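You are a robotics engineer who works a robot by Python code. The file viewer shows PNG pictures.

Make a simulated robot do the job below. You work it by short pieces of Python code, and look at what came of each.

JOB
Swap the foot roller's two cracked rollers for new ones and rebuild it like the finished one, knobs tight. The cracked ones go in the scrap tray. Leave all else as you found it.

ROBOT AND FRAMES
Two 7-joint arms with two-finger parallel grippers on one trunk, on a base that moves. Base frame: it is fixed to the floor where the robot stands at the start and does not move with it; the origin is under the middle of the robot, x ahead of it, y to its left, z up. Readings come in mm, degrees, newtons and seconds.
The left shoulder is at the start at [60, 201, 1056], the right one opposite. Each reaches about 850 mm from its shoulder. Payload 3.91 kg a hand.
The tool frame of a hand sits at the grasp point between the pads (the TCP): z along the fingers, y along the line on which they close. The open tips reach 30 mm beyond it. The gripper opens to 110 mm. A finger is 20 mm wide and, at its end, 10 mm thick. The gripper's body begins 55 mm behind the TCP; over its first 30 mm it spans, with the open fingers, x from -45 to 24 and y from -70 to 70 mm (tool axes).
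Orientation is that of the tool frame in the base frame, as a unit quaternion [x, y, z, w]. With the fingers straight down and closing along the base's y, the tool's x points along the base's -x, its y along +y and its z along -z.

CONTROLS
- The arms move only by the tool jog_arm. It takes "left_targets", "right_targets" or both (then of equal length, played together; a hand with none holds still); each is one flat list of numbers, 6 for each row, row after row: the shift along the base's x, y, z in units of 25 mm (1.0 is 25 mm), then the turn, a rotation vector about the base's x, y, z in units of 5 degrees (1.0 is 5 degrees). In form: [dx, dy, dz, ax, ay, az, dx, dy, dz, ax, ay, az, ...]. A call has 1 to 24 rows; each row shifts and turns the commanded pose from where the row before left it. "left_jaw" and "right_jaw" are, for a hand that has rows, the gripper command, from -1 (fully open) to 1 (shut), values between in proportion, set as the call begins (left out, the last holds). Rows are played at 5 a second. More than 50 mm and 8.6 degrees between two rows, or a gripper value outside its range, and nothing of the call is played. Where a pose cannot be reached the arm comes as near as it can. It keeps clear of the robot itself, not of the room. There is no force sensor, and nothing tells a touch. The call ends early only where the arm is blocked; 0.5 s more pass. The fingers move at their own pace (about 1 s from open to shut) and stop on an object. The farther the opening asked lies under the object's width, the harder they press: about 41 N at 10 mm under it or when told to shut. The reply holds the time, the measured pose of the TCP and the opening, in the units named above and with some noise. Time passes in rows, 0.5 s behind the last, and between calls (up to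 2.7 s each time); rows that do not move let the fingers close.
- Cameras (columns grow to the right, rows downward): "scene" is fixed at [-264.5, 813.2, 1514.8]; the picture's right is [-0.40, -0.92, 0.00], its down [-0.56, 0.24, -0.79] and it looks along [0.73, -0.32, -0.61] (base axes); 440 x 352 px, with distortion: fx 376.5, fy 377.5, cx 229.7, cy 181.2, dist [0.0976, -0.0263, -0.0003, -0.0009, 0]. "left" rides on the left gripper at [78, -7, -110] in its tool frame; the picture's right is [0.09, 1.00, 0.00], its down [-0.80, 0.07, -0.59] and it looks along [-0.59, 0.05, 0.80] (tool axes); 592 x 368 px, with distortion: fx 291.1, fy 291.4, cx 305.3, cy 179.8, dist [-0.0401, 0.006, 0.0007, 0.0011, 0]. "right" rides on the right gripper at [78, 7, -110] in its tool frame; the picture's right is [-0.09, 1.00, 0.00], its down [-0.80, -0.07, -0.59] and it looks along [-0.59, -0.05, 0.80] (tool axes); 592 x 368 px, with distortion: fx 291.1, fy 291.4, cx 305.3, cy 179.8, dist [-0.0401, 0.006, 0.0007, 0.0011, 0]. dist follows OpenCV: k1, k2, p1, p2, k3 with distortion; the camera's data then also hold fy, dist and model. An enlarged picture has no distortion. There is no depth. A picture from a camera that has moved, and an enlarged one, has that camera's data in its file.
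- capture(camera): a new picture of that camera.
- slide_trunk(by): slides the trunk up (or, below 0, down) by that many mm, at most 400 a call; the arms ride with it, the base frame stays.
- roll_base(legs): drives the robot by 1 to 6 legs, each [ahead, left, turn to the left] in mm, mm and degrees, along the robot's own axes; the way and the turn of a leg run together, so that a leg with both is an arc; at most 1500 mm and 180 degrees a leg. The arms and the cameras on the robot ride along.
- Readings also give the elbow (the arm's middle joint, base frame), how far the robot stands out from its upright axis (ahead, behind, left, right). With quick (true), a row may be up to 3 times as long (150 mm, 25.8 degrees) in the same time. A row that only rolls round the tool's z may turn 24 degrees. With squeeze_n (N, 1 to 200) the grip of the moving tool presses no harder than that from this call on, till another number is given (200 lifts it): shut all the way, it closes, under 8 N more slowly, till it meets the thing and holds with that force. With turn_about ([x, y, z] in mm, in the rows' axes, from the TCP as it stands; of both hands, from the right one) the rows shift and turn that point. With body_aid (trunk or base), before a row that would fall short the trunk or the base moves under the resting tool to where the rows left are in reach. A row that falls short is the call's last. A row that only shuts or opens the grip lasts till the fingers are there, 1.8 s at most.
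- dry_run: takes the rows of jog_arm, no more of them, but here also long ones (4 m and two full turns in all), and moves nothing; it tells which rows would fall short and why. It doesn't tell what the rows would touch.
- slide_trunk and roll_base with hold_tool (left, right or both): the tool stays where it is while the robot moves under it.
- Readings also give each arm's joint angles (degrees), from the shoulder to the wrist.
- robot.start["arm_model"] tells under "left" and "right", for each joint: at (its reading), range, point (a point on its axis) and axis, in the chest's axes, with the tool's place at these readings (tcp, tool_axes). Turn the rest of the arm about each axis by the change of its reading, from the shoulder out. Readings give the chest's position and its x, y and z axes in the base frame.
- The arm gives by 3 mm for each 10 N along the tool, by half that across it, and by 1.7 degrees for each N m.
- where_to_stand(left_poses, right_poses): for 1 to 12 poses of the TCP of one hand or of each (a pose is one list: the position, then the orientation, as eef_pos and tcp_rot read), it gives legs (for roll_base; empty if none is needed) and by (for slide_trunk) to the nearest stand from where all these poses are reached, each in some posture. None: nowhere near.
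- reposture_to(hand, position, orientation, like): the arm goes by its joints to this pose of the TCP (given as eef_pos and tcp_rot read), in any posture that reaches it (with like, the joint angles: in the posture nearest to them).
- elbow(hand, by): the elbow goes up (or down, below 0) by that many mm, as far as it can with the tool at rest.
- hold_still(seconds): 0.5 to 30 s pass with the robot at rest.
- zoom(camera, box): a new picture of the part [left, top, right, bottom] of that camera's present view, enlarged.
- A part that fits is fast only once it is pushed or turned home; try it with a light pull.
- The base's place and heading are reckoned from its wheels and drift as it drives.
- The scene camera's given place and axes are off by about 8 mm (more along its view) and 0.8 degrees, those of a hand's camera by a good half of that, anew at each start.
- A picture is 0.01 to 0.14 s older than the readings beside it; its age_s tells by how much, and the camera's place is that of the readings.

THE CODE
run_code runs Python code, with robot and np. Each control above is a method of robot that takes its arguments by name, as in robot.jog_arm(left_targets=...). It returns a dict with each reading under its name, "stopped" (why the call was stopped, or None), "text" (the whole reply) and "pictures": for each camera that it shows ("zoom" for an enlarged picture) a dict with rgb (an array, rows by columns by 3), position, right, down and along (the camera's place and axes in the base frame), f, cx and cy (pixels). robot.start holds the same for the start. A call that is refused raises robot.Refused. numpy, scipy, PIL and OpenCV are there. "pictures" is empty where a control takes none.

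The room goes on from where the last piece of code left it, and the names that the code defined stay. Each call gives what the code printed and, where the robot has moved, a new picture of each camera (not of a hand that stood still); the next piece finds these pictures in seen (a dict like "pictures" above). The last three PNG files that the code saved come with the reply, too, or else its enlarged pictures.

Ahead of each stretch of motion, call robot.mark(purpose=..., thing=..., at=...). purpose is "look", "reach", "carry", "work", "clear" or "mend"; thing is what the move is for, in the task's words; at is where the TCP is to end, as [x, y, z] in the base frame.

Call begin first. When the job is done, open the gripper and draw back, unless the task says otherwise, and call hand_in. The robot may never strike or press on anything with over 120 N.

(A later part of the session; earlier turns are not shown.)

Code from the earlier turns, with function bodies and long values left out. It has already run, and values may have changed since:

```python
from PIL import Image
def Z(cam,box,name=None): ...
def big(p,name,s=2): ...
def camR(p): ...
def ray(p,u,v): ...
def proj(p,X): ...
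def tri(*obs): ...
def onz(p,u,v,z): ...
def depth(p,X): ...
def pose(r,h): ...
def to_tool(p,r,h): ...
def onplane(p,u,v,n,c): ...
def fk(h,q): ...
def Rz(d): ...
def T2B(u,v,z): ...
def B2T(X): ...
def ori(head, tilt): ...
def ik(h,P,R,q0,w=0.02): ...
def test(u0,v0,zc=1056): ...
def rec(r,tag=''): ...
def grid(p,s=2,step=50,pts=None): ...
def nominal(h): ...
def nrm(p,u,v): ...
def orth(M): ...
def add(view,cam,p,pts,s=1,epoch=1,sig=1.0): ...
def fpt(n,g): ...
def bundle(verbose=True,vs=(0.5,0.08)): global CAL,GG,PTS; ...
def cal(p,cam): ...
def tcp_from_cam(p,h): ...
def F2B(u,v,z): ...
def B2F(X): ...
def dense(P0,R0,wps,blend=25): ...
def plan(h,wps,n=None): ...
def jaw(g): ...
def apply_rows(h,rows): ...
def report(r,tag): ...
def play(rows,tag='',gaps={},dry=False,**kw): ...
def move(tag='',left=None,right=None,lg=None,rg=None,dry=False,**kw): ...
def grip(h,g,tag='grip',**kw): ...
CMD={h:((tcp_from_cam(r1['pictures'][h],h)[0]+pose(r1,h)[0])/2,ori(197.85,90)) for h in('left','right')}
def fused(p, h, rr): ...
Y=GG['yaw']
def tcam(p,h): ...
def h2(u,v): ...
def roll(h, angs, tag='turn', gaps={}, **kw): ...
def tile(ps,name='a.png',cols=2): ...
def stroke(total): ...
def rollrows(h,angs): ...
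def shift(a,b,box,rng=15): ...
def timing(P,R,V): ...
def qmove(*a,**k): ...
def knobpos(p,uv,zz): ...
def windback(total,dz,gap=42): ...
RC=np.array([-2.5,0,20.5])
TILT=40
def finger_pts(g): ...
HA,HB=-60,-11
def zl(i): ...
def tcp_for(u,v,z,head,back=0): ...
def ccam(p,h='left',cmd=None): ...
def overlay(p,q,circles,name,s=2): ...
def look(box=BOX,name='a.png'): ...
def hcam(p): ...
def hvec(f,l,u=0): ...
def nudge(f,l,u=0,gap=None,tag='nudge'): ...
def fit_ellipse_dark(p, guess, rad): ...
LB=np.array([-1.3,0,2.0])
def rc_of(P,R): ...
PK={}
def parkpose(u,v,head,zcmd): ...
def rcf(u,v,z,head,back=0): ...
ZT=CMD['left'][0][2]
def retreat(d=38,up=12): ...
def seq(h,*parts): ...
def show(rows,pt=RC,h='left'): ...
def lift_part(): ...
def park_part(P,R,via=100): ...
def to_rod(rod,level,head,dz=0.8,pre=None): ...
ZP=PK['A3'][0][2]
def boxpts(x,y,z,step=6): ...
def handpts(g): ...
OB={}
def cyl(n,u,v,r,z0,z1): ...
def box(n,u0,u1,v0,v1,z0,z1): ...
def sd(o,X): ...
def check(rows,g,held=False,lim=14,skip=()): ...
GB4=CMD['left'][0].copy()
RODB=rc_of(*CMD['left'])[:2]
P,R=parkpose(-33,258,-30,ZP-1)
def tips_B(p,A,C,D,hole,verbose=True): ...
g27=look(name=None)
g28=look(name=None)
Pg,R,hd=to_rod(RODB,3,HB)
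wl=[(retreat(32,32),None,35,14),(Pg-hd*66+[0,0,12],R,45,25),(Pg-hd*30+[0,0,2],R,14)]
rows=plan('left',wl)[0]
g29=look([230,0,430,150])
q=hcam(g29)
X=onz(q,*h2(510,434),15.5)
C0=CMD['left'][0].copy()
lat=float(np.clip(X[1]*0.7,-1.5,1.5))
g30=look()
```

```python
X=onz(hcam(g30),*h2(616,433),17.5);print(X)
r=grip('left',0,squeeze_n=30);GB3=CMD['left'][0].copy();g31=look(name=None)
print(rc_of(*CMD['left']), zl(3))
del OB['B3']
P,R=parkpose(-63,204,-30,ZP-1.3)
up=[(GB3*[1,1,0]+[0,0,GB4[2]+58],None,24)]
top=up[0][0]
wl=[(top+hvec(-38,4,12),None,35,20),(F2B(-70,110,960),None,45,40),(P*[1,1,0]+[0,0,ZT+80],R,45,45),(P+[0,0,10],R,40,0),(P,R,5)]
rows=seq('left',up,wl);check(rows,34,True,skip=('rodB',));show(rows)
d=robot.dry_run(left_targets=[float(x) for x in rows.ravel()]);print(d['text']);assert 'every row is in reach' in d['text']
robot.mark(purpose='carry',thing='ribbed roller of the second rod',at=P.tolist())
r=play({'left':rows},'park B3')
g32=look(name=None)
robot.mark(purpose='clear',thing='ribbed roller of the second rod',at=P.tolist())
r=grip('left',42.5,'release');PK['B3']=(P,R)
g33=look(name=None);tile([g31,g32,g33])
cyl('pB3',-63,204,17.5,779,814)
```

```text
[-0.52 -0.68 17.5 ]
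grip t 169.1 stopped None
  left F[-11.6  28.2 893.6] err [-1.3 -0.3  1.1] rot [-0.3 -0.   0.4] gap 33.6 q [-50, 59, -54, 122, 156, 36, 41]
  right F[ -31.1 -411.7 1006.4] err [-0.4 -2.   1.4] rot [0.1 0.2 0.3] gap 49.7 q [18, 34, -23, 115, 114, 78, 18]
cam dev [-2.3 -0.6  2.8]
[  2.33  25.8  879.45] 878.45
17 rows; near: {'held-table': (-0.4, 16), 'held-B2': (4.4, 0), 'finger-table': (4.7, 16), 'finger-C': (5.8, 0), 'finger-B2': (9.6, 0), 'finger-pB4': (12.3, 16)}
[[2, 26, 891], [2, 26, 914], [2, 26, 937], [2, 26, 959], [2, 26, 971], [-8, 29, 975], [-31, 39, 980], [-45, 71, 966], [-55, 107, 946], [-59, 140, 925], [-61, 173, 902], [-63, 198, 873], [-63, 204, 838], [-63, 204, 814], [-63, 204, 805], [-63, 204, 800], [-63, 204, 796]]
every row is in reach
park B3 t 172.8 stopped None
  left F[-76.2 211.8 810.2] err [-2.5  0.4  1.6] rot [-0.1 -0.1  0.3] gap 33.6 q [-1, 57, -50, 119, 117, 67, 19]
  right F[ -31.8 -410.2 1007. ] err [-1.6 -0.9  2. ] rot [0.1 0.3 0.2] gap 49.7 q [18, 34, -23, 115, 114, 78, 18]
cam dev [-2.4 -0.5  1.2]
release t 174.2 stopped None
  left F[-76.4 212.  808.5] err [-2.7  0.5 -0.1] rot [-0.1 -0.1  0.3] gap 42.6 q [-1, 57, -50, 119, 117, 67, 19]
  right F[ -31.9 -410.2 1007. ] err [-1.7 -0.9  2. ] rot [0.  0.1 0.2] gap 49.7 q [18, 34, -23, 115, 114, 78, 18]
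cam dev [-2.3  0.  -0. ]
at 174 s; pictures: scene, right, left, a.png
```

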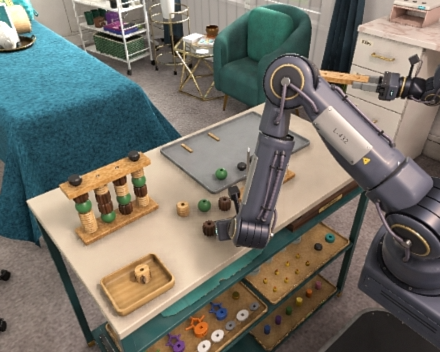

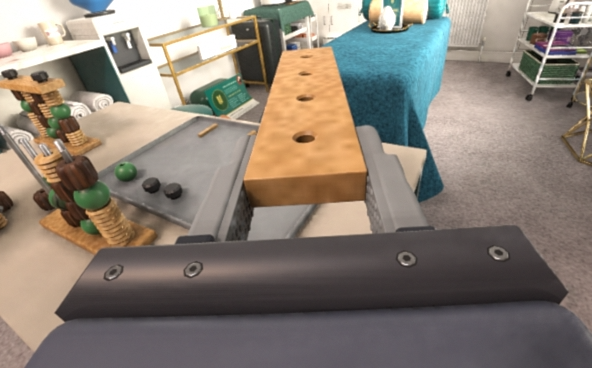

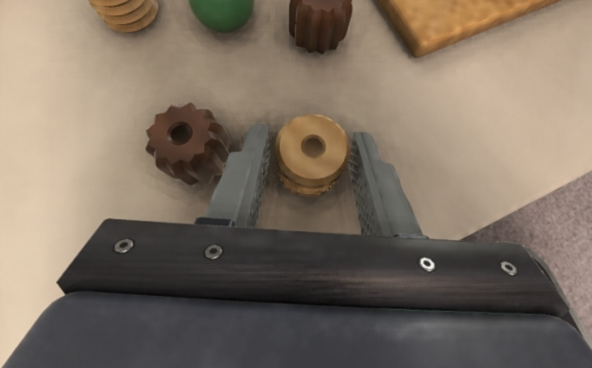

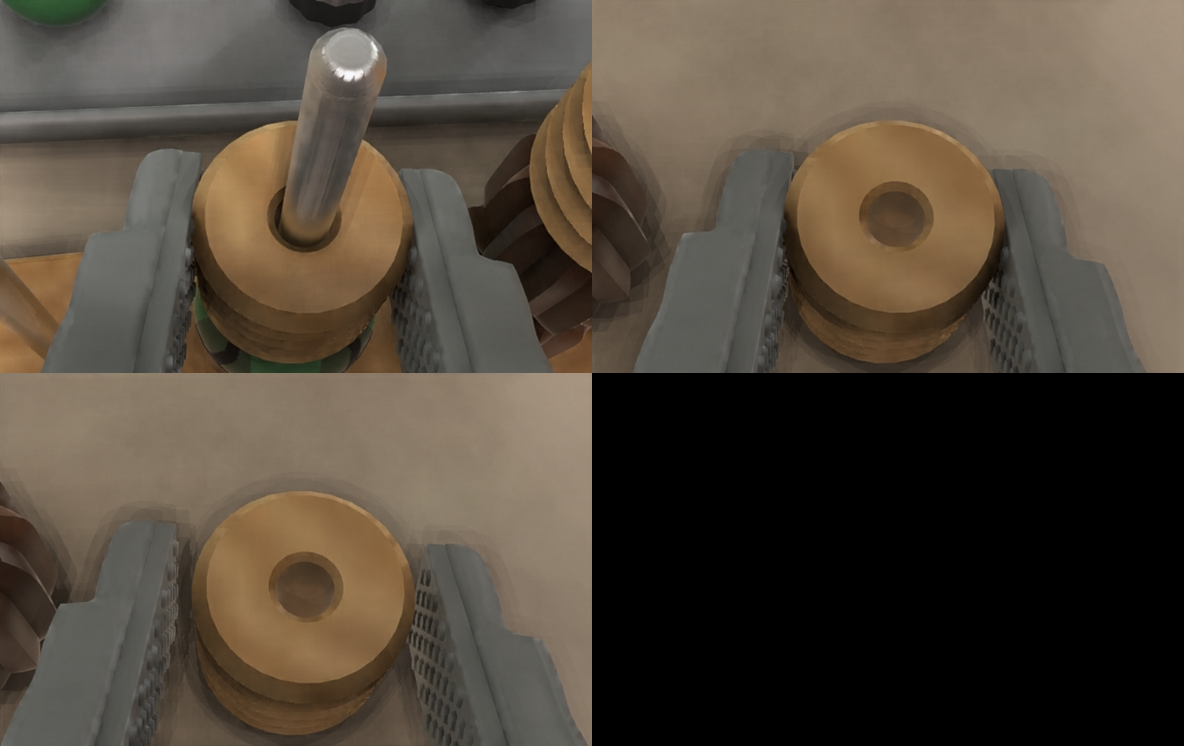

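```python
RODB=np.array([2.0,25.3])
Pg,R,hd=to_rod(RODB,2,HB,1.2)
wl=[(retreat(30,32),None,35,14),(Pg-hd*66+[0,0,14],R,45,25),(Pg-hd*30+[0,0,2],R,14)]
rows=plan('left',wl)[0];check(rows,42)
d=robot.dry_run(left_targets=[float(x) for x in plan('left',wl+[(Pg,R)])[0].ravel()]);print(d['text']);assert 'every row is in reach' in d['text']
robot.mark(purpose='reach',thing='cracked green roller',at=Pg.tolist())
r=play({'left':rows},'to B2 pre')
g34=look([230,10,430,160])
```

```text
10 rows; near: {'finger-pB3': (3.5, 0), 'finger-B2': (5.8, 9), 'finger-table': (7.4, 0), 'finger-pB4': (9.4, 0), 'finger-C': (12.5, 9)}
every row is in reach
to B2 pre t 176.6 stopped None
  left F[-41.3  34.1 862. ] err [-1.5  0.4  1.8] rot [0.  0.  0.3] gap 42.6 q [-49, 65, -53, 127, 162, 45, 39]
  right F[ -31.7 -411.3 1006.7] err [-1.1 -1.8  1.7] rot [0.  0.1 0.2] gap 49.7 q [18, 34, -23, 115, 114, 78, 18]
cam dev [-2.1 -0.2  1.2]
at 177 s; pictures: scene, right, left, a.png
```

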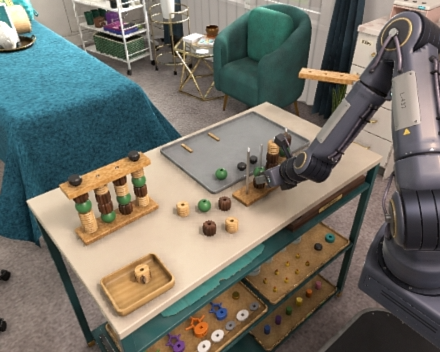

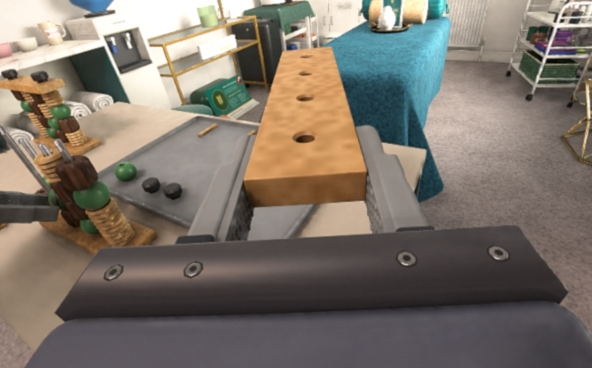

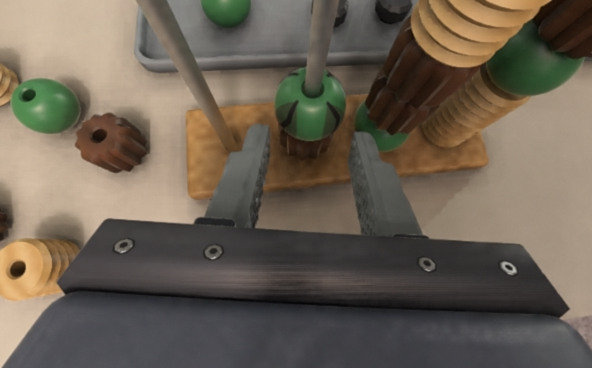

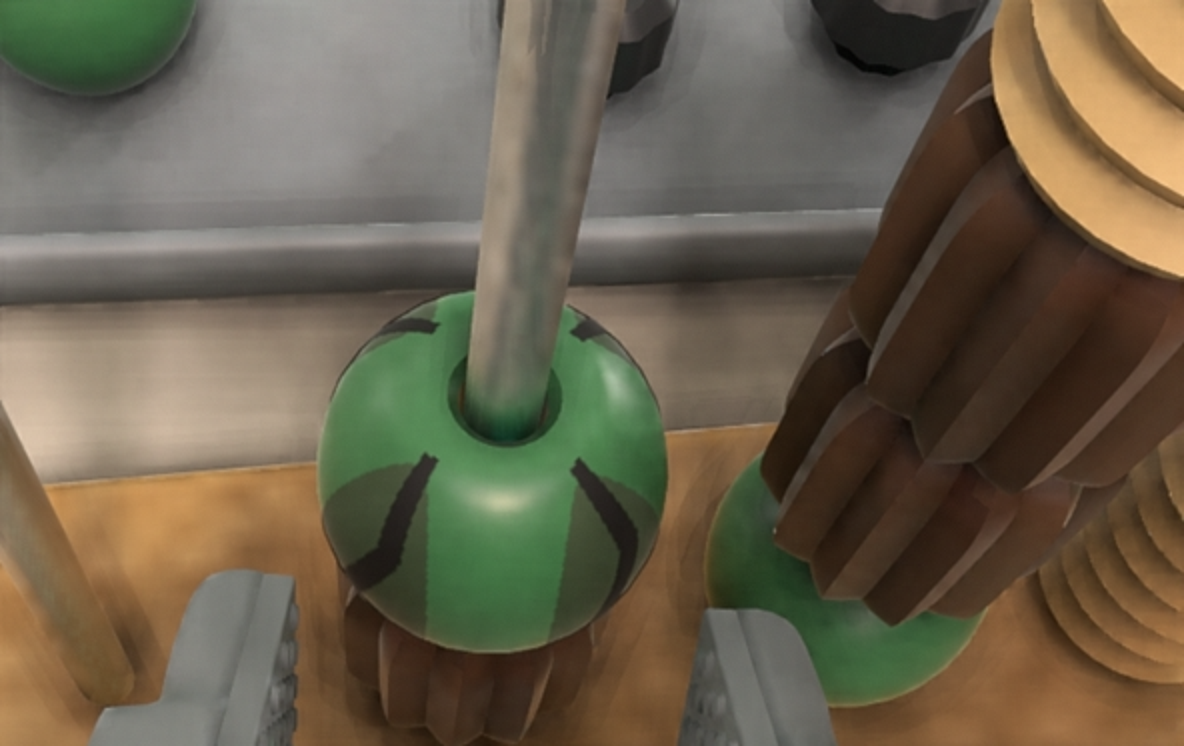

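```python
q=hcam(g34)
X=onz(q,*h2(505,398),15.3);print(X)
C0=CMD['left'][0].copy()
lat=float(np.clip(X[1]-0.7,-1.5,1.5))
r=move('to B2',left=[(C0+hvec(7,lat,-1),None,8,3),(C0+hvec(X[0]-0.5,lat,-1.8),None,8)])
g35=look()
```

```text
[30.74  1.43 15.3 ]
to B2 t 177.9 stopped None
  left F[-12.6  28.6 859. ] err [-2.3 -0.5  0.6] rot [0.  0.  0.3] gap 42.3 q [-47, 66, -52, 121, 161, 40, 40]
  right F[ -31.4 -411.1 1006.6] err [-0.9 -1.5  1.6] rot [0.  0.1 0.2] gap 49.7 q [18, 34, -23, 115, 114, 78, 18]
cam dev [-0.7 -1.   0.7]
at 178 s; pictures: scene, right, left, a.png
```

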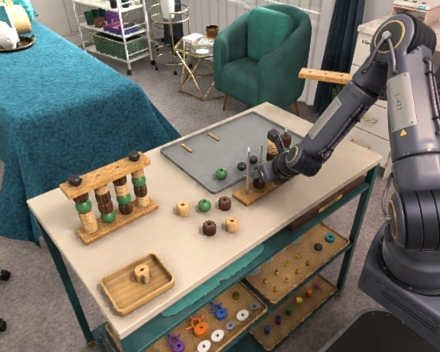

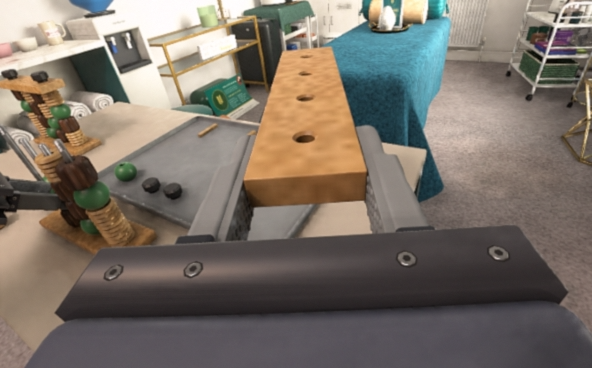

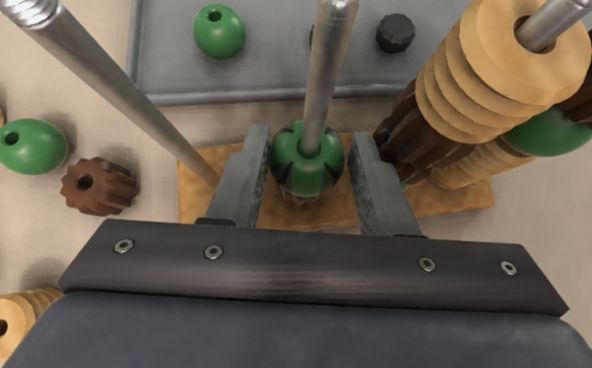

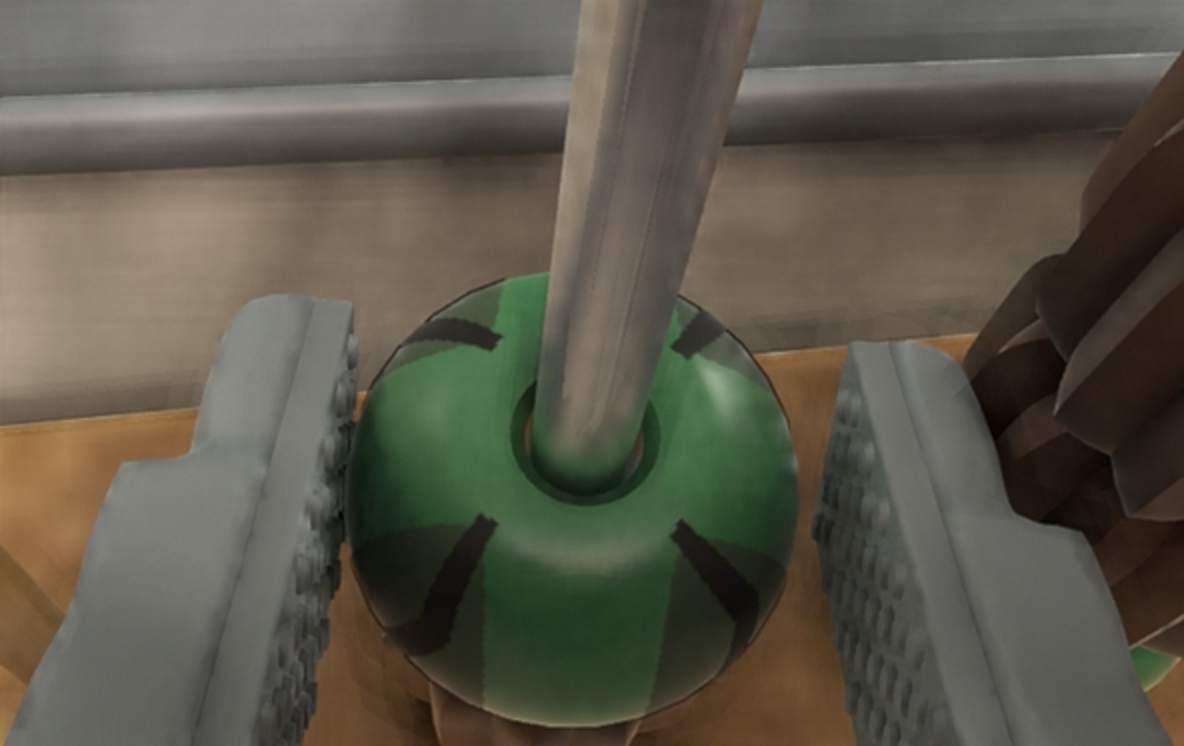

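```python
X=onz(hcam(g35),*h2(586,436),17.5);print(X)
r=nudge(0,X[1])
r=grip('left',0,squeeze_n=22);GB2=CMD['left'][0].copy();g36=look(name=None)
print(rc_of(*CMD['left']))
del OB['B2']
P,R=parkpose(-62,509,-35,ZP+3.5)
up=[(GB2*[1,1,0]+[0,0,GB4[2]+58],None,22)]
top=up[0][0]
wl=[(top+hvec(-38,4,12),None,35,20),(F2B(-75,130,975),None,45,40),(P*[1,1,0]+[0,0,ZT+90],R,45,45),(P+[0,0,12],R,40,0),(P,R,6)]
rows=seq('left',up,wl);check(rows,43,True,skip=('rodB',));show(rows)
Image.fromarray(g36['rgb']).save('a.png')
```

```text
[-0.95  1.63 17.5 ]
nudge t 178.5 stopped None
  left F[-12.4  28.6 859.2] err [-2.  -2.   0.8] rot [ 0.1 -0.1  0.2] gap 42.3 q [-47, 66, -52, 121, 160, 40, 40]
  right F[ -31.5 -411.2 1006.7] err [-1.  -1.7  1.7] rot [0.1 0.1 0.3] gap 49.7 q [18, 34, -23, 115, 114, 78, 18]
grip t 179.8 stopped None
  left F[-12.1  28.8 859.1] err [-1.7 -1.7  0.7] rot [0.1 0.  0.4] gap 37.0 q [-47, 66, -52, 121, 161, 40, 40]
  right F[ -31.5 -411.3 1006.7] err [-0.9 -1.8  1.7] rot [0.1 0.1 0.3] gap 49.7 q [18, 34, -23, 115, 114, 78, 18]
cam dev [-0.7 -2.1  0.7]
[  2.69  27.57 845.35]
25 rows; near: {'finger-scrap_s4': (-0.1, 24), 'finger-scrap_s1': (-0.1, 24), 'finger-C': (3.6, 0), 'held-table': (4.4, 24), 'held-B1': (4.6, 0), 'finger-scr1': (5.5, 24), 'finger-rodA': (8.1, 4), 'held-scr1': (8.8, 24), 'finger-table': (9.5, 24), 'finger-B1': (9.8, 0)}
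[[3, 28, 857], [3, 28, 878], [3, 28, 898], [3, 28, 919], [3, 28, 939], [3, 28, 960], [3, 28, 971], [-8, 31, 975], [-33, 44, 981], [-47, 81, 973], [-58, 121, 964], [-62, 163, 955], [-62, 205, 948], [-62, 247, 940], [-62, 289, 932], [-62, 331, 924], [-62, 373, 917], [-62, 415, 909], [-62, 457, 901], [-62, 496, 888], [-62, 509, 853], [-62, 509, 824], [-62, 509, 812], [-62, 509, 806], [-62, 509, 800]]
at 180 s; pictures: scene, left, a.png
```

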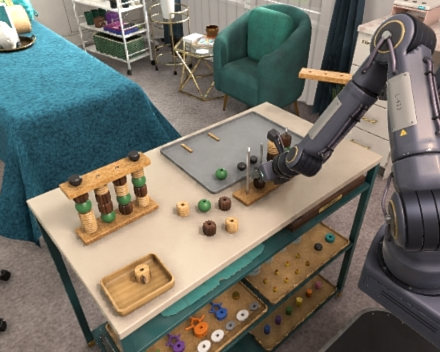

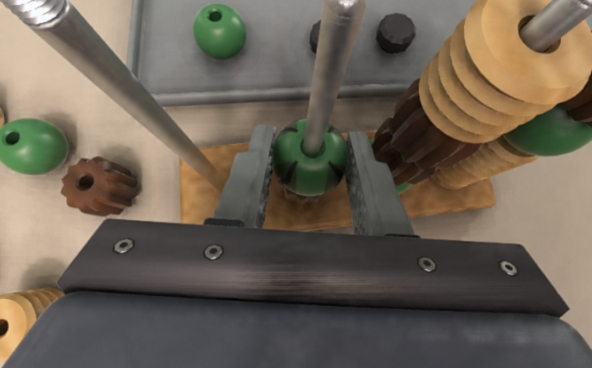

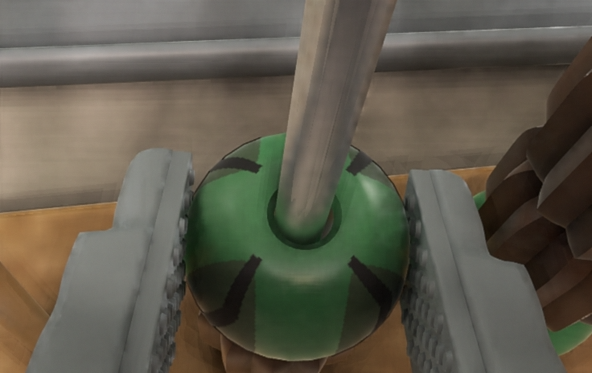

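```python
cs=np.array([[-8,418],[4,548],[-94,556],[-105,426]],float)
def wall_clear(X):
    # distance of points to the tray walls (rim z 806), inside the quadrilateral
    best=1e9
    for a,b in zip(cs,np.roll(cs,-1,0)):
        t=(b-a)/np.linalg.norm(b-a);n=np.array([-t[1],t[0]]);s=(X[:,:2]-a)@n
        dh=np.maximum(np.maximum(s-1,-s-7),0);dz=np.maximum(X[:,2]-806,0);best=min(best,np.hypot(dh,dz).min())
    return best
parts=handpts(43);HP=np.vstack([parts['finger'],parts['body']])
res=[]
for head in(-5,-20,-35,-45,-55):
    W=(HP-RC)@ori(head,TILT).T
    for u in range(-72,-25,4):
        for v in range(490,530,3):
            X=W+[u,v,800.5];d0=np.hypot(u+44,v-468)-36.5
            res.append((min(wall_clear(X),sd(OB['scr1'],X),d0),head,u,v))
print(sorted(res)[::-1][:8])
```

```text
[(np.float64(4.130638249671316), -55, -52, 508), (np.float64(2.7534983221206883), -45, -56, 508), (np.float64(2.6218779824991065), -55, -52, 511), (np.float64(2.5384164851118634), -55, -48, 511), (np.float64(2.50309546297208), -35, -60, 508), (np.float64(2.4654320820552016), -5, -72, 514), (np.float64(2.4223319098576965), -55, -44, 511), (np.float64(2.3330572314224867), -55, -48, 508)]
at 180 s; pictures: none, as the robot has not moved
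```

```python
for tilt in(55,62):
    res=[]
    for head in(-20,-45,-60,-75,-85):
        W=(HP-RC)@ori(head,tilt).T
        for u in range(-64,-30,4):
            for v in range(502,530,3):
                X=W+[u,v,802];d0=np.hypot(u+44,v-468)-36.5
                res.append((round(min(wall_clear(X),sd(OB['scr1'],X),d0),1),head,u,v))
    print(tilt,sorted(res)[::-1][:5])
```

```text
55 [(np.float64(11.2), -85, -48, 517), (np.float64(10.9), -85, -48, 520), (np.float64(10.4), -85, -44, 520), (np.float64(10.2), -85, -44, 517), (np.float64(9.7), -75, -48, 514)]
62 [(np.float64(12.5), -85, -48, 517), (np.float64(12.3), -85, -48, 520), (np.float64(11.2), -75, -48, 517), (np.float64(10.8), -85, -48, 523), (np.float64(10.6), -85, -44, 523)]
at 180 s; pictures: none, as the robot has not moved
```

```python
for tilt in(58,64):
  for head in(-50,-62):
    res=[]
    W=(HP-RC)@ori(head,tilt).T
    for u in range(-64,-30,2):
        for v in range(504,526,2):
            X=W+[u,v,802];d0=np.hypot(u+44,v-468)-36.5
            res.append((round(min(wall_clear(X),sd(OB['scr1'],X),d0),1),head,u,v))
    print(tilt,sorted(res)[::-1][:2])
R=ori(Y-62,62);ballz=800.4+1.7
P=F2B(-50,513,ballz)-R@RC-LB
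wl=[(top+hvec(-38,4,12),None,35,20),(F2B(-75,130,975),None,45,40),(P*[1,1,0]+[0,0,ZT+90],R,45,45),(P+[0,0,12],R,40,0),(P,R,6)]
up=[(top+hvec(0,-1.2,0),None,22)]
rows=seq('left',up,wl);print(len(rows))
save=CMD['left'];rr=plan('left',up+wl,24)[0];print(robot.dry_run(left_targets=[float(x) for x in rr.ravel()])['text'])
```

```text
58 [(np.float64(7.5), -50, -56, 512), (np.float64(7.1), -50, -58, 512)]
58 [(np.float64(8.3), -62, -52, 514), (np.float64(8.2), -62, -50, 514)]
64 [(np.float64(8.6), -50, -56, 512), (np.float64(8.5), -50, -58, 512)]
64 [(np.float64(10.1), -62, -52, 514), (np.float64(9.9), -62, -50, 514)]
25
every row is in reach
at 180 s; pictures: scene
```

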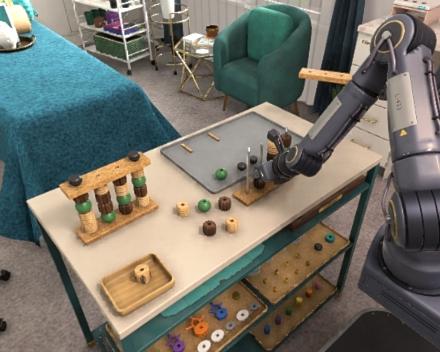

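```python
P=F2B(-52,514,ballz)-R@RC-LB
wl=[(top+hvec(-38,4,12),None,35,20),(F2B(-75,130,975),None,45,40),(P*[1,1,0]+[0,0,ZT+90],R,45,45),(P+[0,0,12],R,40,0),(P,R,6)]
robot.mark(purpose='carry',thing='cracked green roller',at=P.tolist())
r=move('lift B2',left=up)
g37=look([150,60,500,280],'b.png');HB2=(CMD['left'][0].copy(),CMD['left'][1].copy())
r=move('to scrap',left=wl)
g38=look([190,60,430,220],None)
robot.mark(purpose='clear',thing='cracked green roller',at=P.tolist())
r=grip('left',46,'release',squeeze_n=200)
g39=look([190,60,430,220],None);tile([g38,g39])
```

```text
lift B2 t 181.5 stopped None
  left F[-12.1  28.1 985.7] err [-1.6 -1.2  1.2] rot [-0.1  0.   0.2] gap 37.0 q [-57, 40, -57, 121, 146, 17, 42]
  right F[ -31.5 -411.1 1006.7] err [-1.  -1.6  1.7] rot [0.  0.1 0.3] gap 49.7 q [18, 34, -23, 115, 114, 78, 18]
cam dev [-2.1 -0.5  1.4]
to scrap t 186.4 stopped None
  left F[-54.9 520.2 820.2] err [-0.6 -0.2  0.8] rot [ 0.1 -0.3  0.5] gap 37.0 q [39, 67, -54, 38, 63, 87, 48]
  right F[ -31.8 -410.6 1008.1] err [-1.5 -1.2  3.1] rot [-0.   0.3  0.2] gap 49.7 q [17, 34, -24, 115, 114, 78, 18]
cam dev [-3.1 -0.1  0.8]
release t 187.7 stopped None
  left F[-54.8 520.3 820.6] err [-0.6  0.   1.2] rot [ 0.  -0.1  0.3] gap 45.9 q [39, 67, -54, 38, 63, 88, 49]
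  right F[ -31.9 -410.7 1008.1] err [-1.5 -1.3  3.1] rot [0.1 0.3 0.3] gap 49.7 q [17, 34, -24, 115, 114, 78, 18]
cam dev [-3.1  0.1  1.1]
at 188 s; pictures: scene, right, left, b.png, a.png
```

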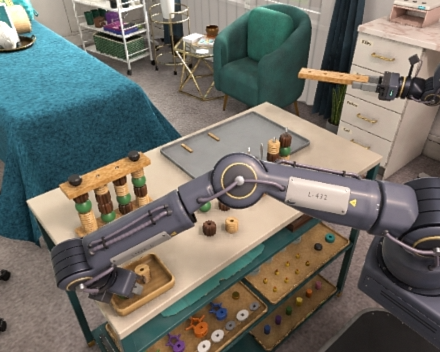

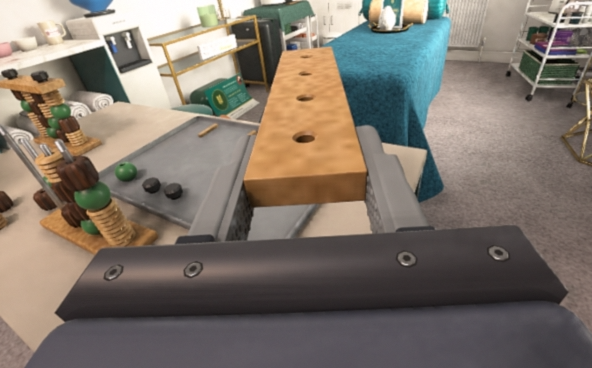

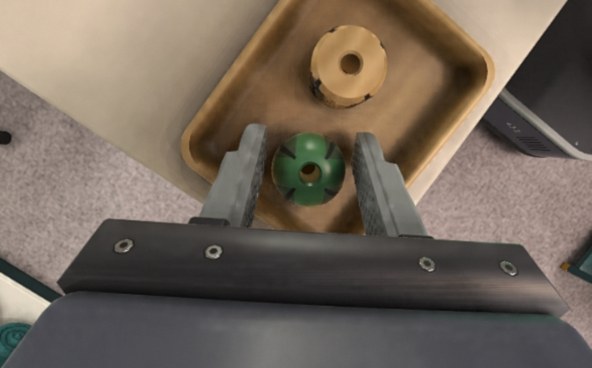

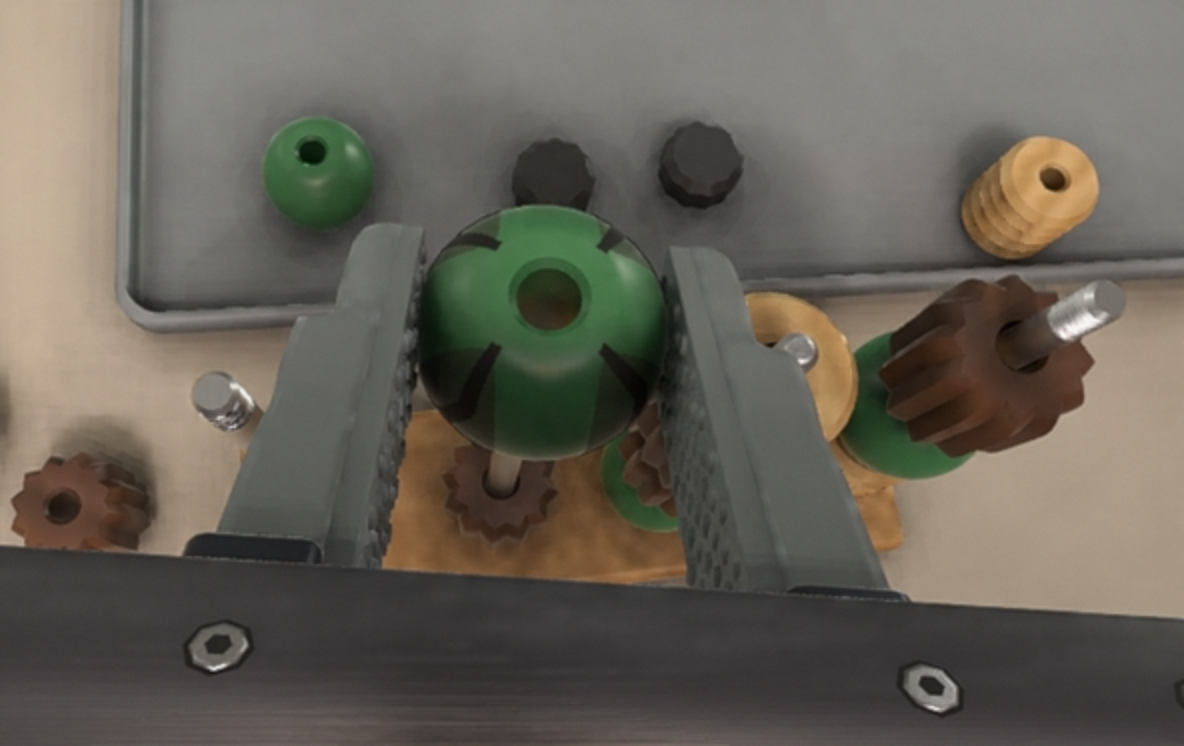

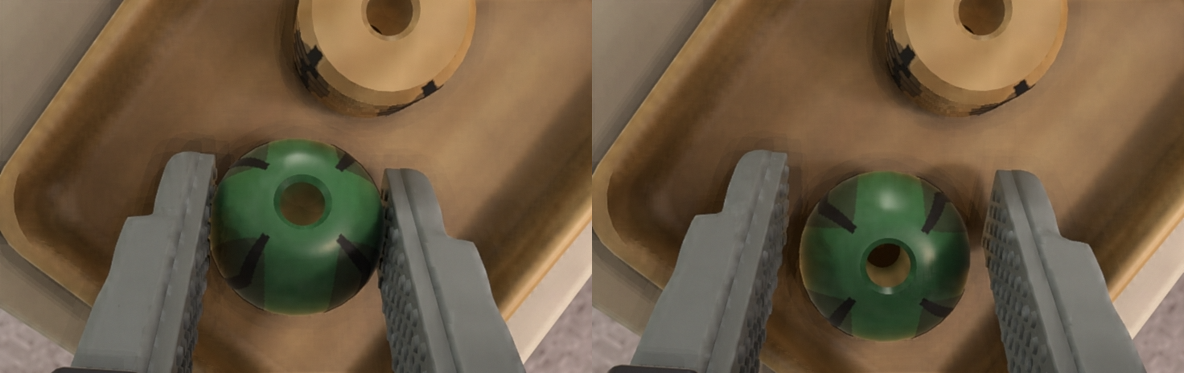

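```python
cyl('scr2',-55,520,19,783,818)
print('new green from hover',B2F(onz(ccam(g37,cmd=HB2),*h2(311,150),817)),'new ribbed',B2F(onz(ccam(g37,cmd=HB2),*h2(1055,178),817)))
HG=-62
Pg,R=parkpose(120.5,74.5,HG,ZP+2.5);hd=Rz(Y+HG)@[1,0,0]
wl=[(CMD['left'][0]+[0,0,62],None,35,20),(F2B(10,260,905),ori(Y+HG,46),45,60),(Pg-hd*38+[0,0,40],R,45,15),(Pg-hd*26+[0,0,22],R,14)]
rows=plan('left',wl)[0];check(rows,48,skip=('scrap_s1','scrap_s4'));show(rows)
rr=plan('left',wl+[(Pg,R,10)])[0];check(rr,48,skip=('scrap_s1','scrap_s4'));play({'left':rr},dry=True)
```

```text
new green from hover [122.6   76.21 817.  ] new ribbed [  85.44 -178.56  817.  ]
15 rows; near: {'finger-scr2': (4.8, 0), 'finger-newG': (9.6, 14), 'finger-scrap_s2': (11.7, 0), 'finger-scr1': (12.9, 0)}
[[-52, 514, 814], [-52, 514, 843], [-47, 493, 866], [-36, 450, 870], [-25, 407, 875], [-14, 365, 879], [-4, 322, 883], [8, 279, 886], [24, 239, 883], [45, 201, 873], [67, 166, 860], [88, 132, 848], [101, 111, 840], [105, 103, 830], [108, 97, 821]]
18 rows; near: {'finger-scr2': (4.8, 0), 'finger-newG': (4.8, 17), 'finger-table': (8.5, 17), 'finger-scrap_s2': (11.7, 0), 'finger-trayrim_front': (11.9, 17), 'finger-scr1': (12.9, 0)}
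18 rows; every row is in reach
at 188 s; pictures: scene
```

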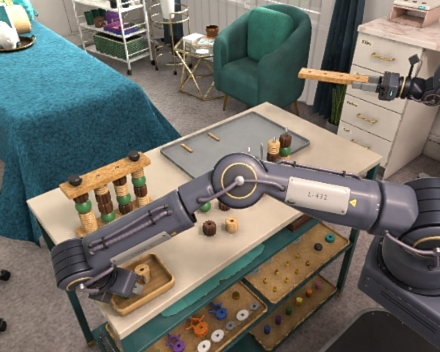

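```python
Pg,R=parkpose(121.3,75,HG,ZP+2.5)
wl=[(CMD['left'][0]+[0,0,62],None,35,20),(F2B(10,260,905),ori(Y+HG,46),45,60),(Pg-hd*38+[0,0,40],R,45,15),(Pg-hd*14+[0,0,11],R,22,6),(Pg,R,8)]
rows=plan('left',wl)[0];check(rows,51,skip=('scrap_s1','scrap_s4'))
robot.mark(purpose='reach',thing='new green roller',at=Pg.tolist())
r=play({'left':rows},'to new green',{'left':51})
g40=look()
```

```text
17 rows; near: {'finger-newG': (5.3, 14), 'finger-scr2': (6.3, 0), 'finger-table': (8.5, 16), 'finger-scrap_s2': (10.4, 0), 'finger-trayrim_front': (11.3, 15), 'finger-scr1': (13.4, 0)}
to new green t 192.1 stopped None
  left F[113.9  87.4 814.7] err [-2.  -0.3  2.3] rot [-0.1  0.1  0. ] gap 50.9 q [-2, 69, -37, 69, 83, 60, 53]
  right F[ -30.5 -411.5 1007.4] err [ 0.1 -1.6  2.4] rot [0.1 0.3 0.3] gap 49.7 q [17, 34, -24, 115, 114, 78, 18]
cam dev [-2.  -1.5  1.1]
at 192 s; pictures: scene, right, left, a.png
```

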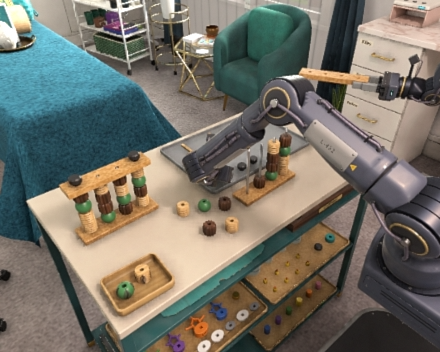

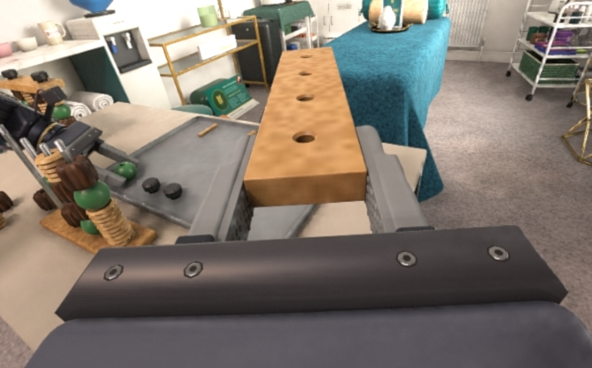

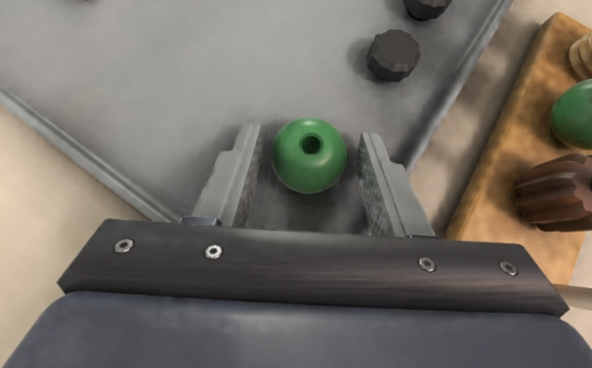

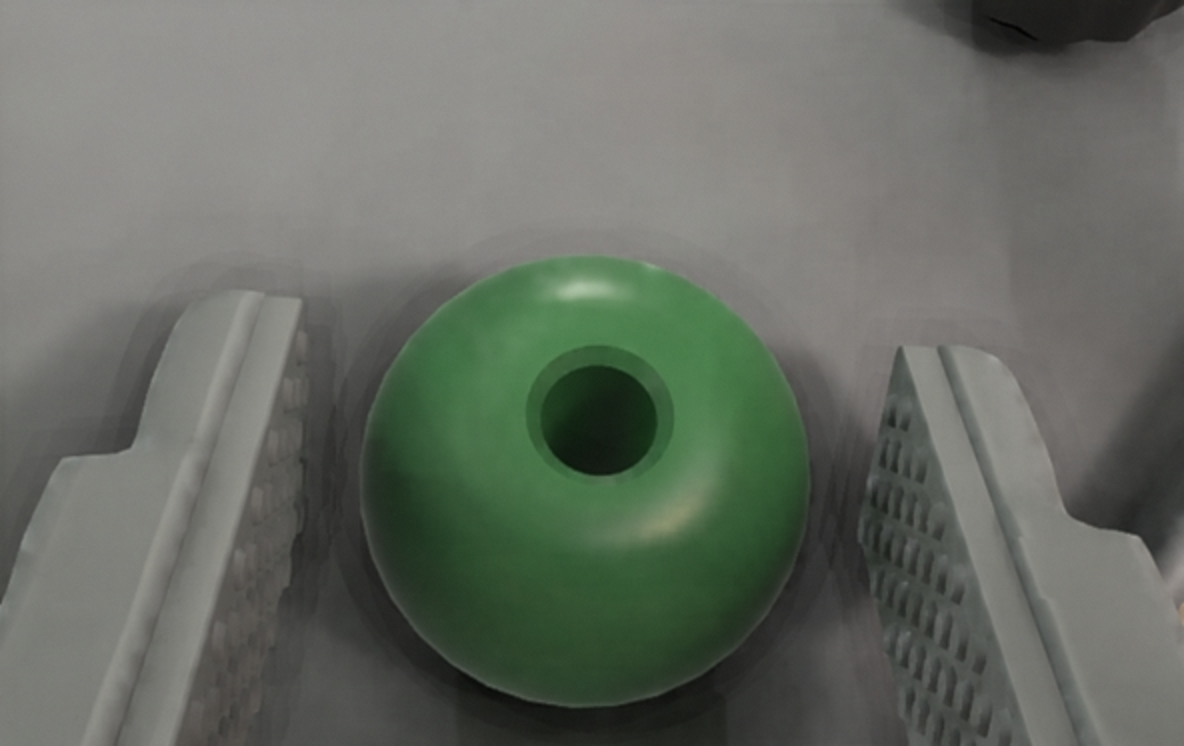

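```python
print(onz(hcam(g40),*h2(600,415),17.25))
r=grip('left',0,squeeze_n=35);g41=look(name=None)
del OB['newG']
print(tips_B(g37,h2(215,391),h2(799,351),h2(1108,298),h2(549,300)))
RBo=ori(Y+HB,TILT)
HOVB=tcp_for(1.0,26.0,969.5,HB)[0]
C0=CMD['left'][0].copy()
wl=[(C0*[1,1,0]+[0,0,985],None,45,35),(HOVB*[1,1,0]+[0,0,1012],RBo,45,12),(HOVB,RBo,9)]
rows=plan('left',wl)[0];check(rows,37,True);show(rows)
d=robot.dry_run(left_targets=[float(x) for x in rows.ravel()]);print(d['text'])
Image.fromarray(g41['rgb']).save('a.png')
```

```text
[ 0.95  0.62 17.25]
grip t 193.7 stopped None
  left F[113.7  87.5 815. ] err [-2.3 -0.3  2.6] rot [-0.   0.4  0. ] gap 36.5 q [-2, 69, -37, 69, 83, 60, 53]
  right F[ -30.5 -411.5 1007.4] err [ 0.1 -1.6  2.4] rot [0.1 0.2 0.3] gap 49.7 q [17, 34, -24, 115, 114, 78, 18]
cam dev [-1.9 -0.1  1.5]
rod [ -0.49   0.99 -12.41  10.45] res [ 0.06  0.08 -0.18 -0.02  0.1  -0.07 -0.55] hole [-0.48 -0.04 17.  ] -> move [-0.01  1.03]
(array([ -0.49,   0.99, -12.41,  10.45]), array([-0.48, -0.04, 17.  ]))
15 rows; near: {'held-table': (6.6, 0), 'held-rodB': (9.1, 14), 'finger-table': (11.7, 0)}
[[121, 75, 812], [121, 75, 843], [121, 75, 887], [121, 75, 932], [112, 71, 968], [99, 65, 977], [80, 57, 981], [62, 49, 986], [43, 42, 990], [24, 34, 994], [9, 29, 997], [3, 27, 995], [1, 26, 987], [1, 26, 978], [1, 26, 970]]
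every row is in reach
at 194 s; pictures: scene, left, a.png
```

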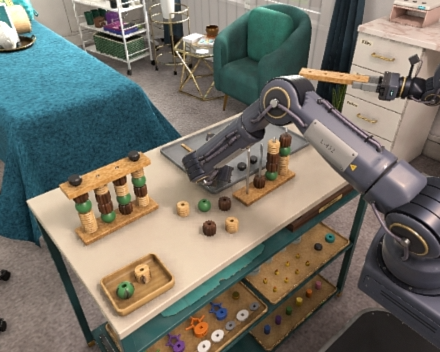

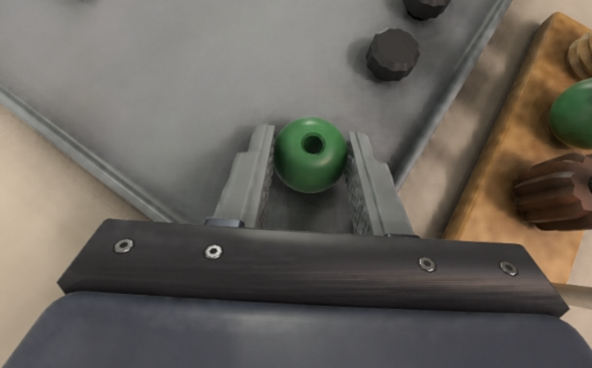

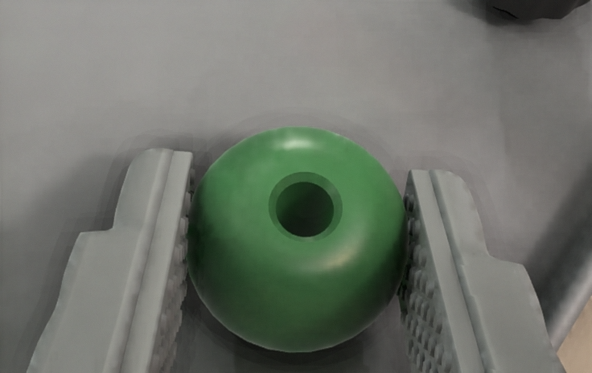

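```python
HOVB=tcp_for(1.3,26.8,969.5,HB)[0]
wl=[(C0*[1,1,0]+[0,0,985],None,45,35),(HOVB*[1,1,0]+[0,0,1012],RBo,45,12),(HOVB,RBo,9)]
robot.mark(purpose='carry',thing='new green roller',at=tcp_for(1.3,26.8,zl(2),HB)[0].tolist())
r=move('hover B',left=wl)
HBOX=[190,90,500,230]
g42=look(HBOX)
```

```text
hover B t 197.1 stopped None
  left F[-11.5  29.4 985.1] err [-0.3  0.2  2.5] rot [-0.2 -0.  -0. ] gap 36.5 q [-60, 44, -63, 121, 135, 21, 55]
  right F[ -30.4 -412.  1007.2] err [ 0.3 -2.1  2.2] rot [0.1 0.1 0.3] gap 49.7 q [17, 34, -24, 115, 114, 78, 18]
cam dev [-1.9 -0.7  2.1]
at 197 s; pictures: scene, right, left, a.png
```

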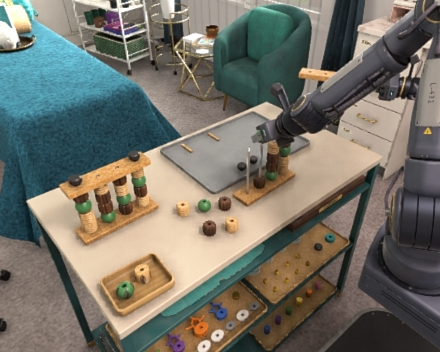

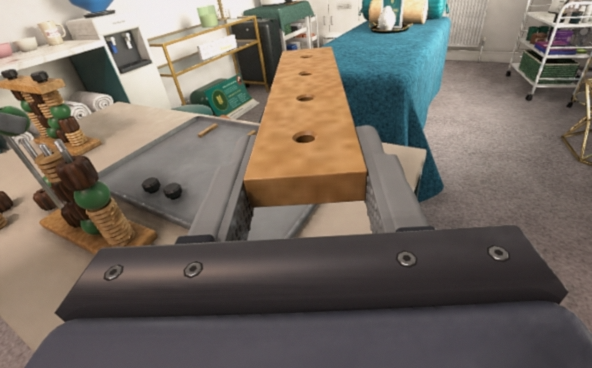

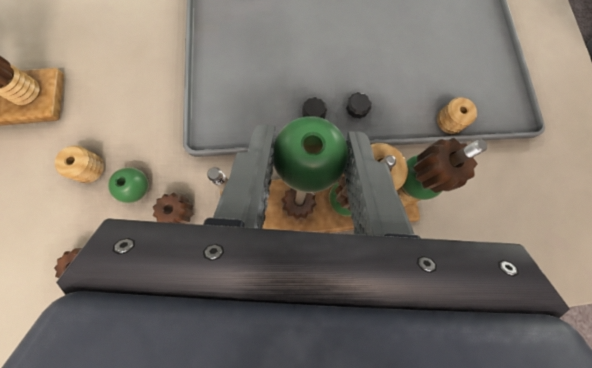

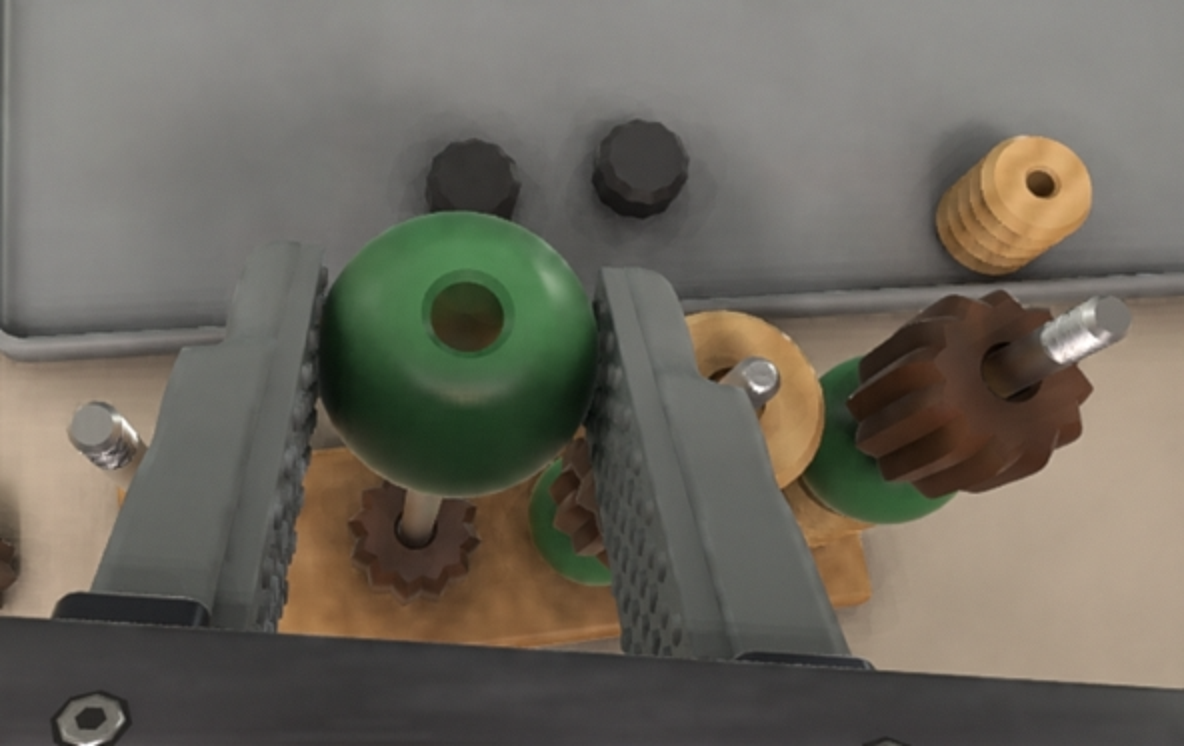

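```python
x,H=tips_B(g42,h2(91,424),h2(762,378),h2(1112,315),h2(468,314))
sv=Z('scene',[235,115,295,163]);rv=Z('right',[0,100,90,180]);tile([sv,rv])
```

```text
rod [  0.26  -0.08 -10.5   10.63] res [ 0.45  0.19 -1.48 -0.31  0.91  0.09 -0.37] hole [ 1.32 -0.22 17.  ] -> move [-1.06  0.14]
at 197 s; pictures: a.png
```

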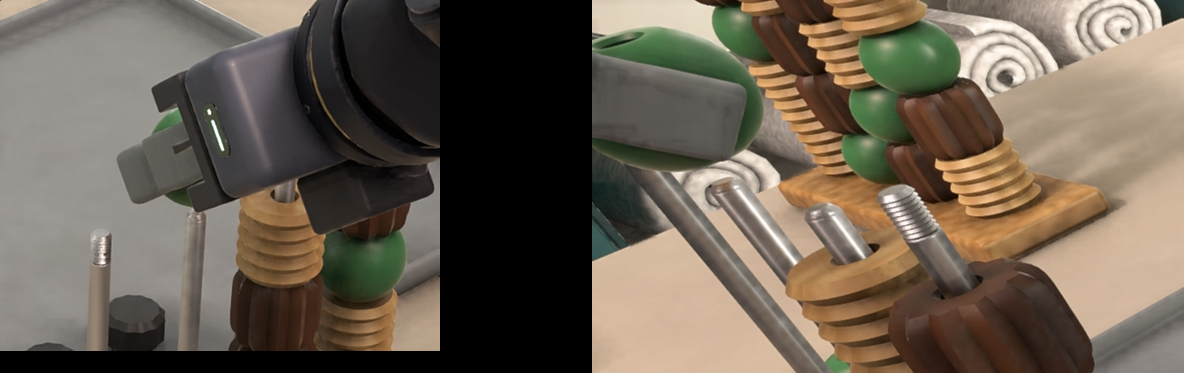

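```python
C0=CMD['left'][0].copy()
r=move('thread',left=[(C0+hvec(-0.9,0.1,-3),None,4,0),(C0+hvec(-0.9,0.1,-16),None,4)])
g43=look(HBOX)
```

```text
thread t 198.4 stopped None
  left F[-15.   28.7 968.5] err [-2.4 -1.5  1.9] rot [-0.1  0.2  0. ] gap 36.5 q [-59, 48, -63, 122, 138, 25, 54]
  right F[ -30.4 -412.  1007.2] err [ 0.3 -2.1  2.2] rot [0.  0.1 0.2] gap 49.7 q [17, 34, -24, 115, 114, 78, 18]
cam dev [-2.1 -0.2  2.4]
at 198 s; pictures: scene, left, a.png
```

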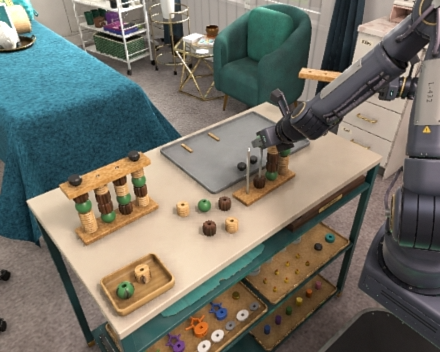

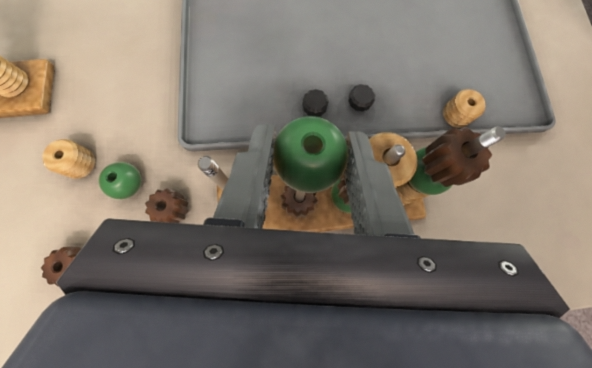

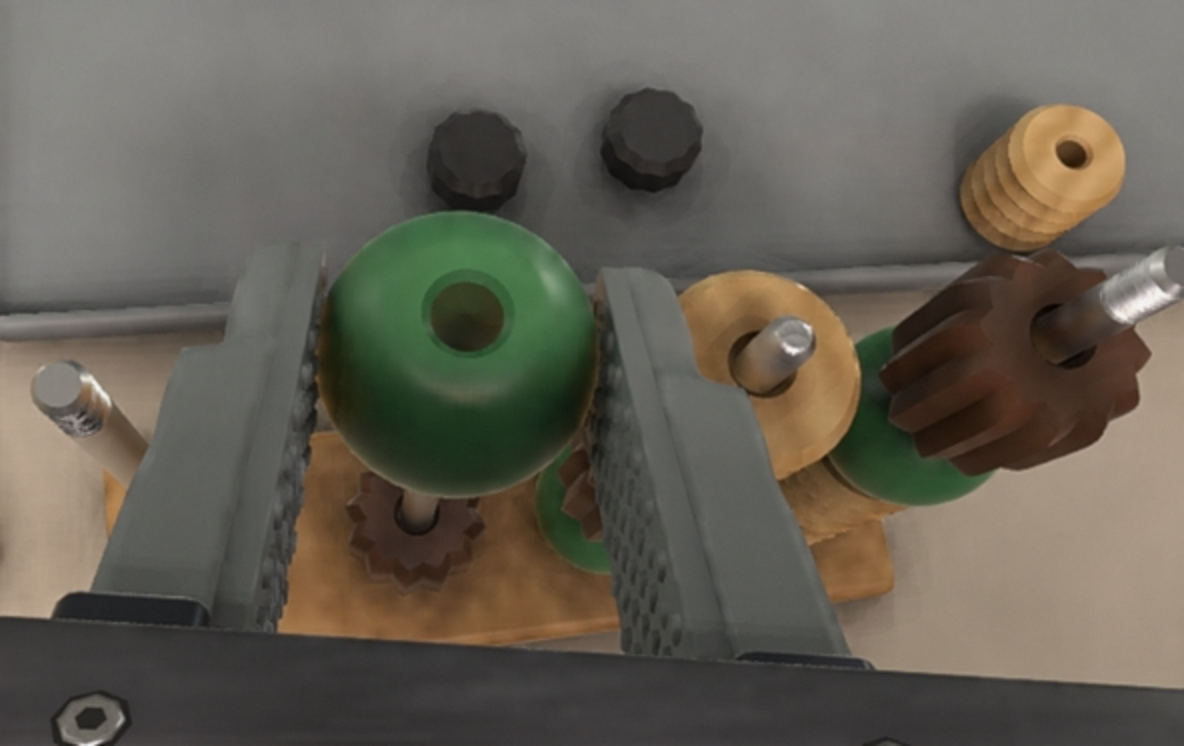

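```python
tips_B(g43,h2(56,384),h2(796,336),h2(1168,266),h2(468,314))
P=tcp_for(0.9,27.6,844.8,HB)[0]
r=move('seat B2',left=[(P+[0,0,10],None,20,0),(P,None,5)])
g44=look(name=None)
robot.mark(purpose='clear',thing='new green roller',at=P.tolist())
r=grip('left',42,'release')
g45=look(name=None);tile([g44,g45])
cyl('B2',1.7,26.5,19,826.7,861)
```

```text
rod [ 1.97  0.77  4.19 10.83] res [ 1.48  0.15 -4.84  0.27  2.94 -0.42 -0.17] hole [ 1.32 -0.22 17.  ] -> move [0.65 0.99]
seat B2 t 200.3 stopped None
  left F[-13.5  30.  860.2] err [-1.8 -0.5  2.3] rot [-0.1 -0.1  0. ] gap 36.5 q [-50, 70, -58, 121, 156, 44, 49]
  right F[ -32.  -412.  1007.1] err [-1.2 -2.6  2.1] rot [0.  0.1 0.2] gap 49.7 q [17, 34, -24, 115, 114, 78, 18]
cam dev [-1.   0.9  2.8]
release t 201.1 stopped None
  left F[-14.2  30.  858.5] err [-2.4 -0.7  0.6] rot [-0.1 -0.   0. ] gap 41.8 q [-50, 70, -58, 121, 156, 44, 49]
  right F[ -31.9 -412.  1006.9] err [-1.1 -2.6  1.9] rot [0.1 0.2 0.3] gap 49.7 q [17, 34, -24, 115, 114, 78, 18]
cam dev [-1.9  0.9  0.3]
at 201 s; pictures: scene, left, a.png
```

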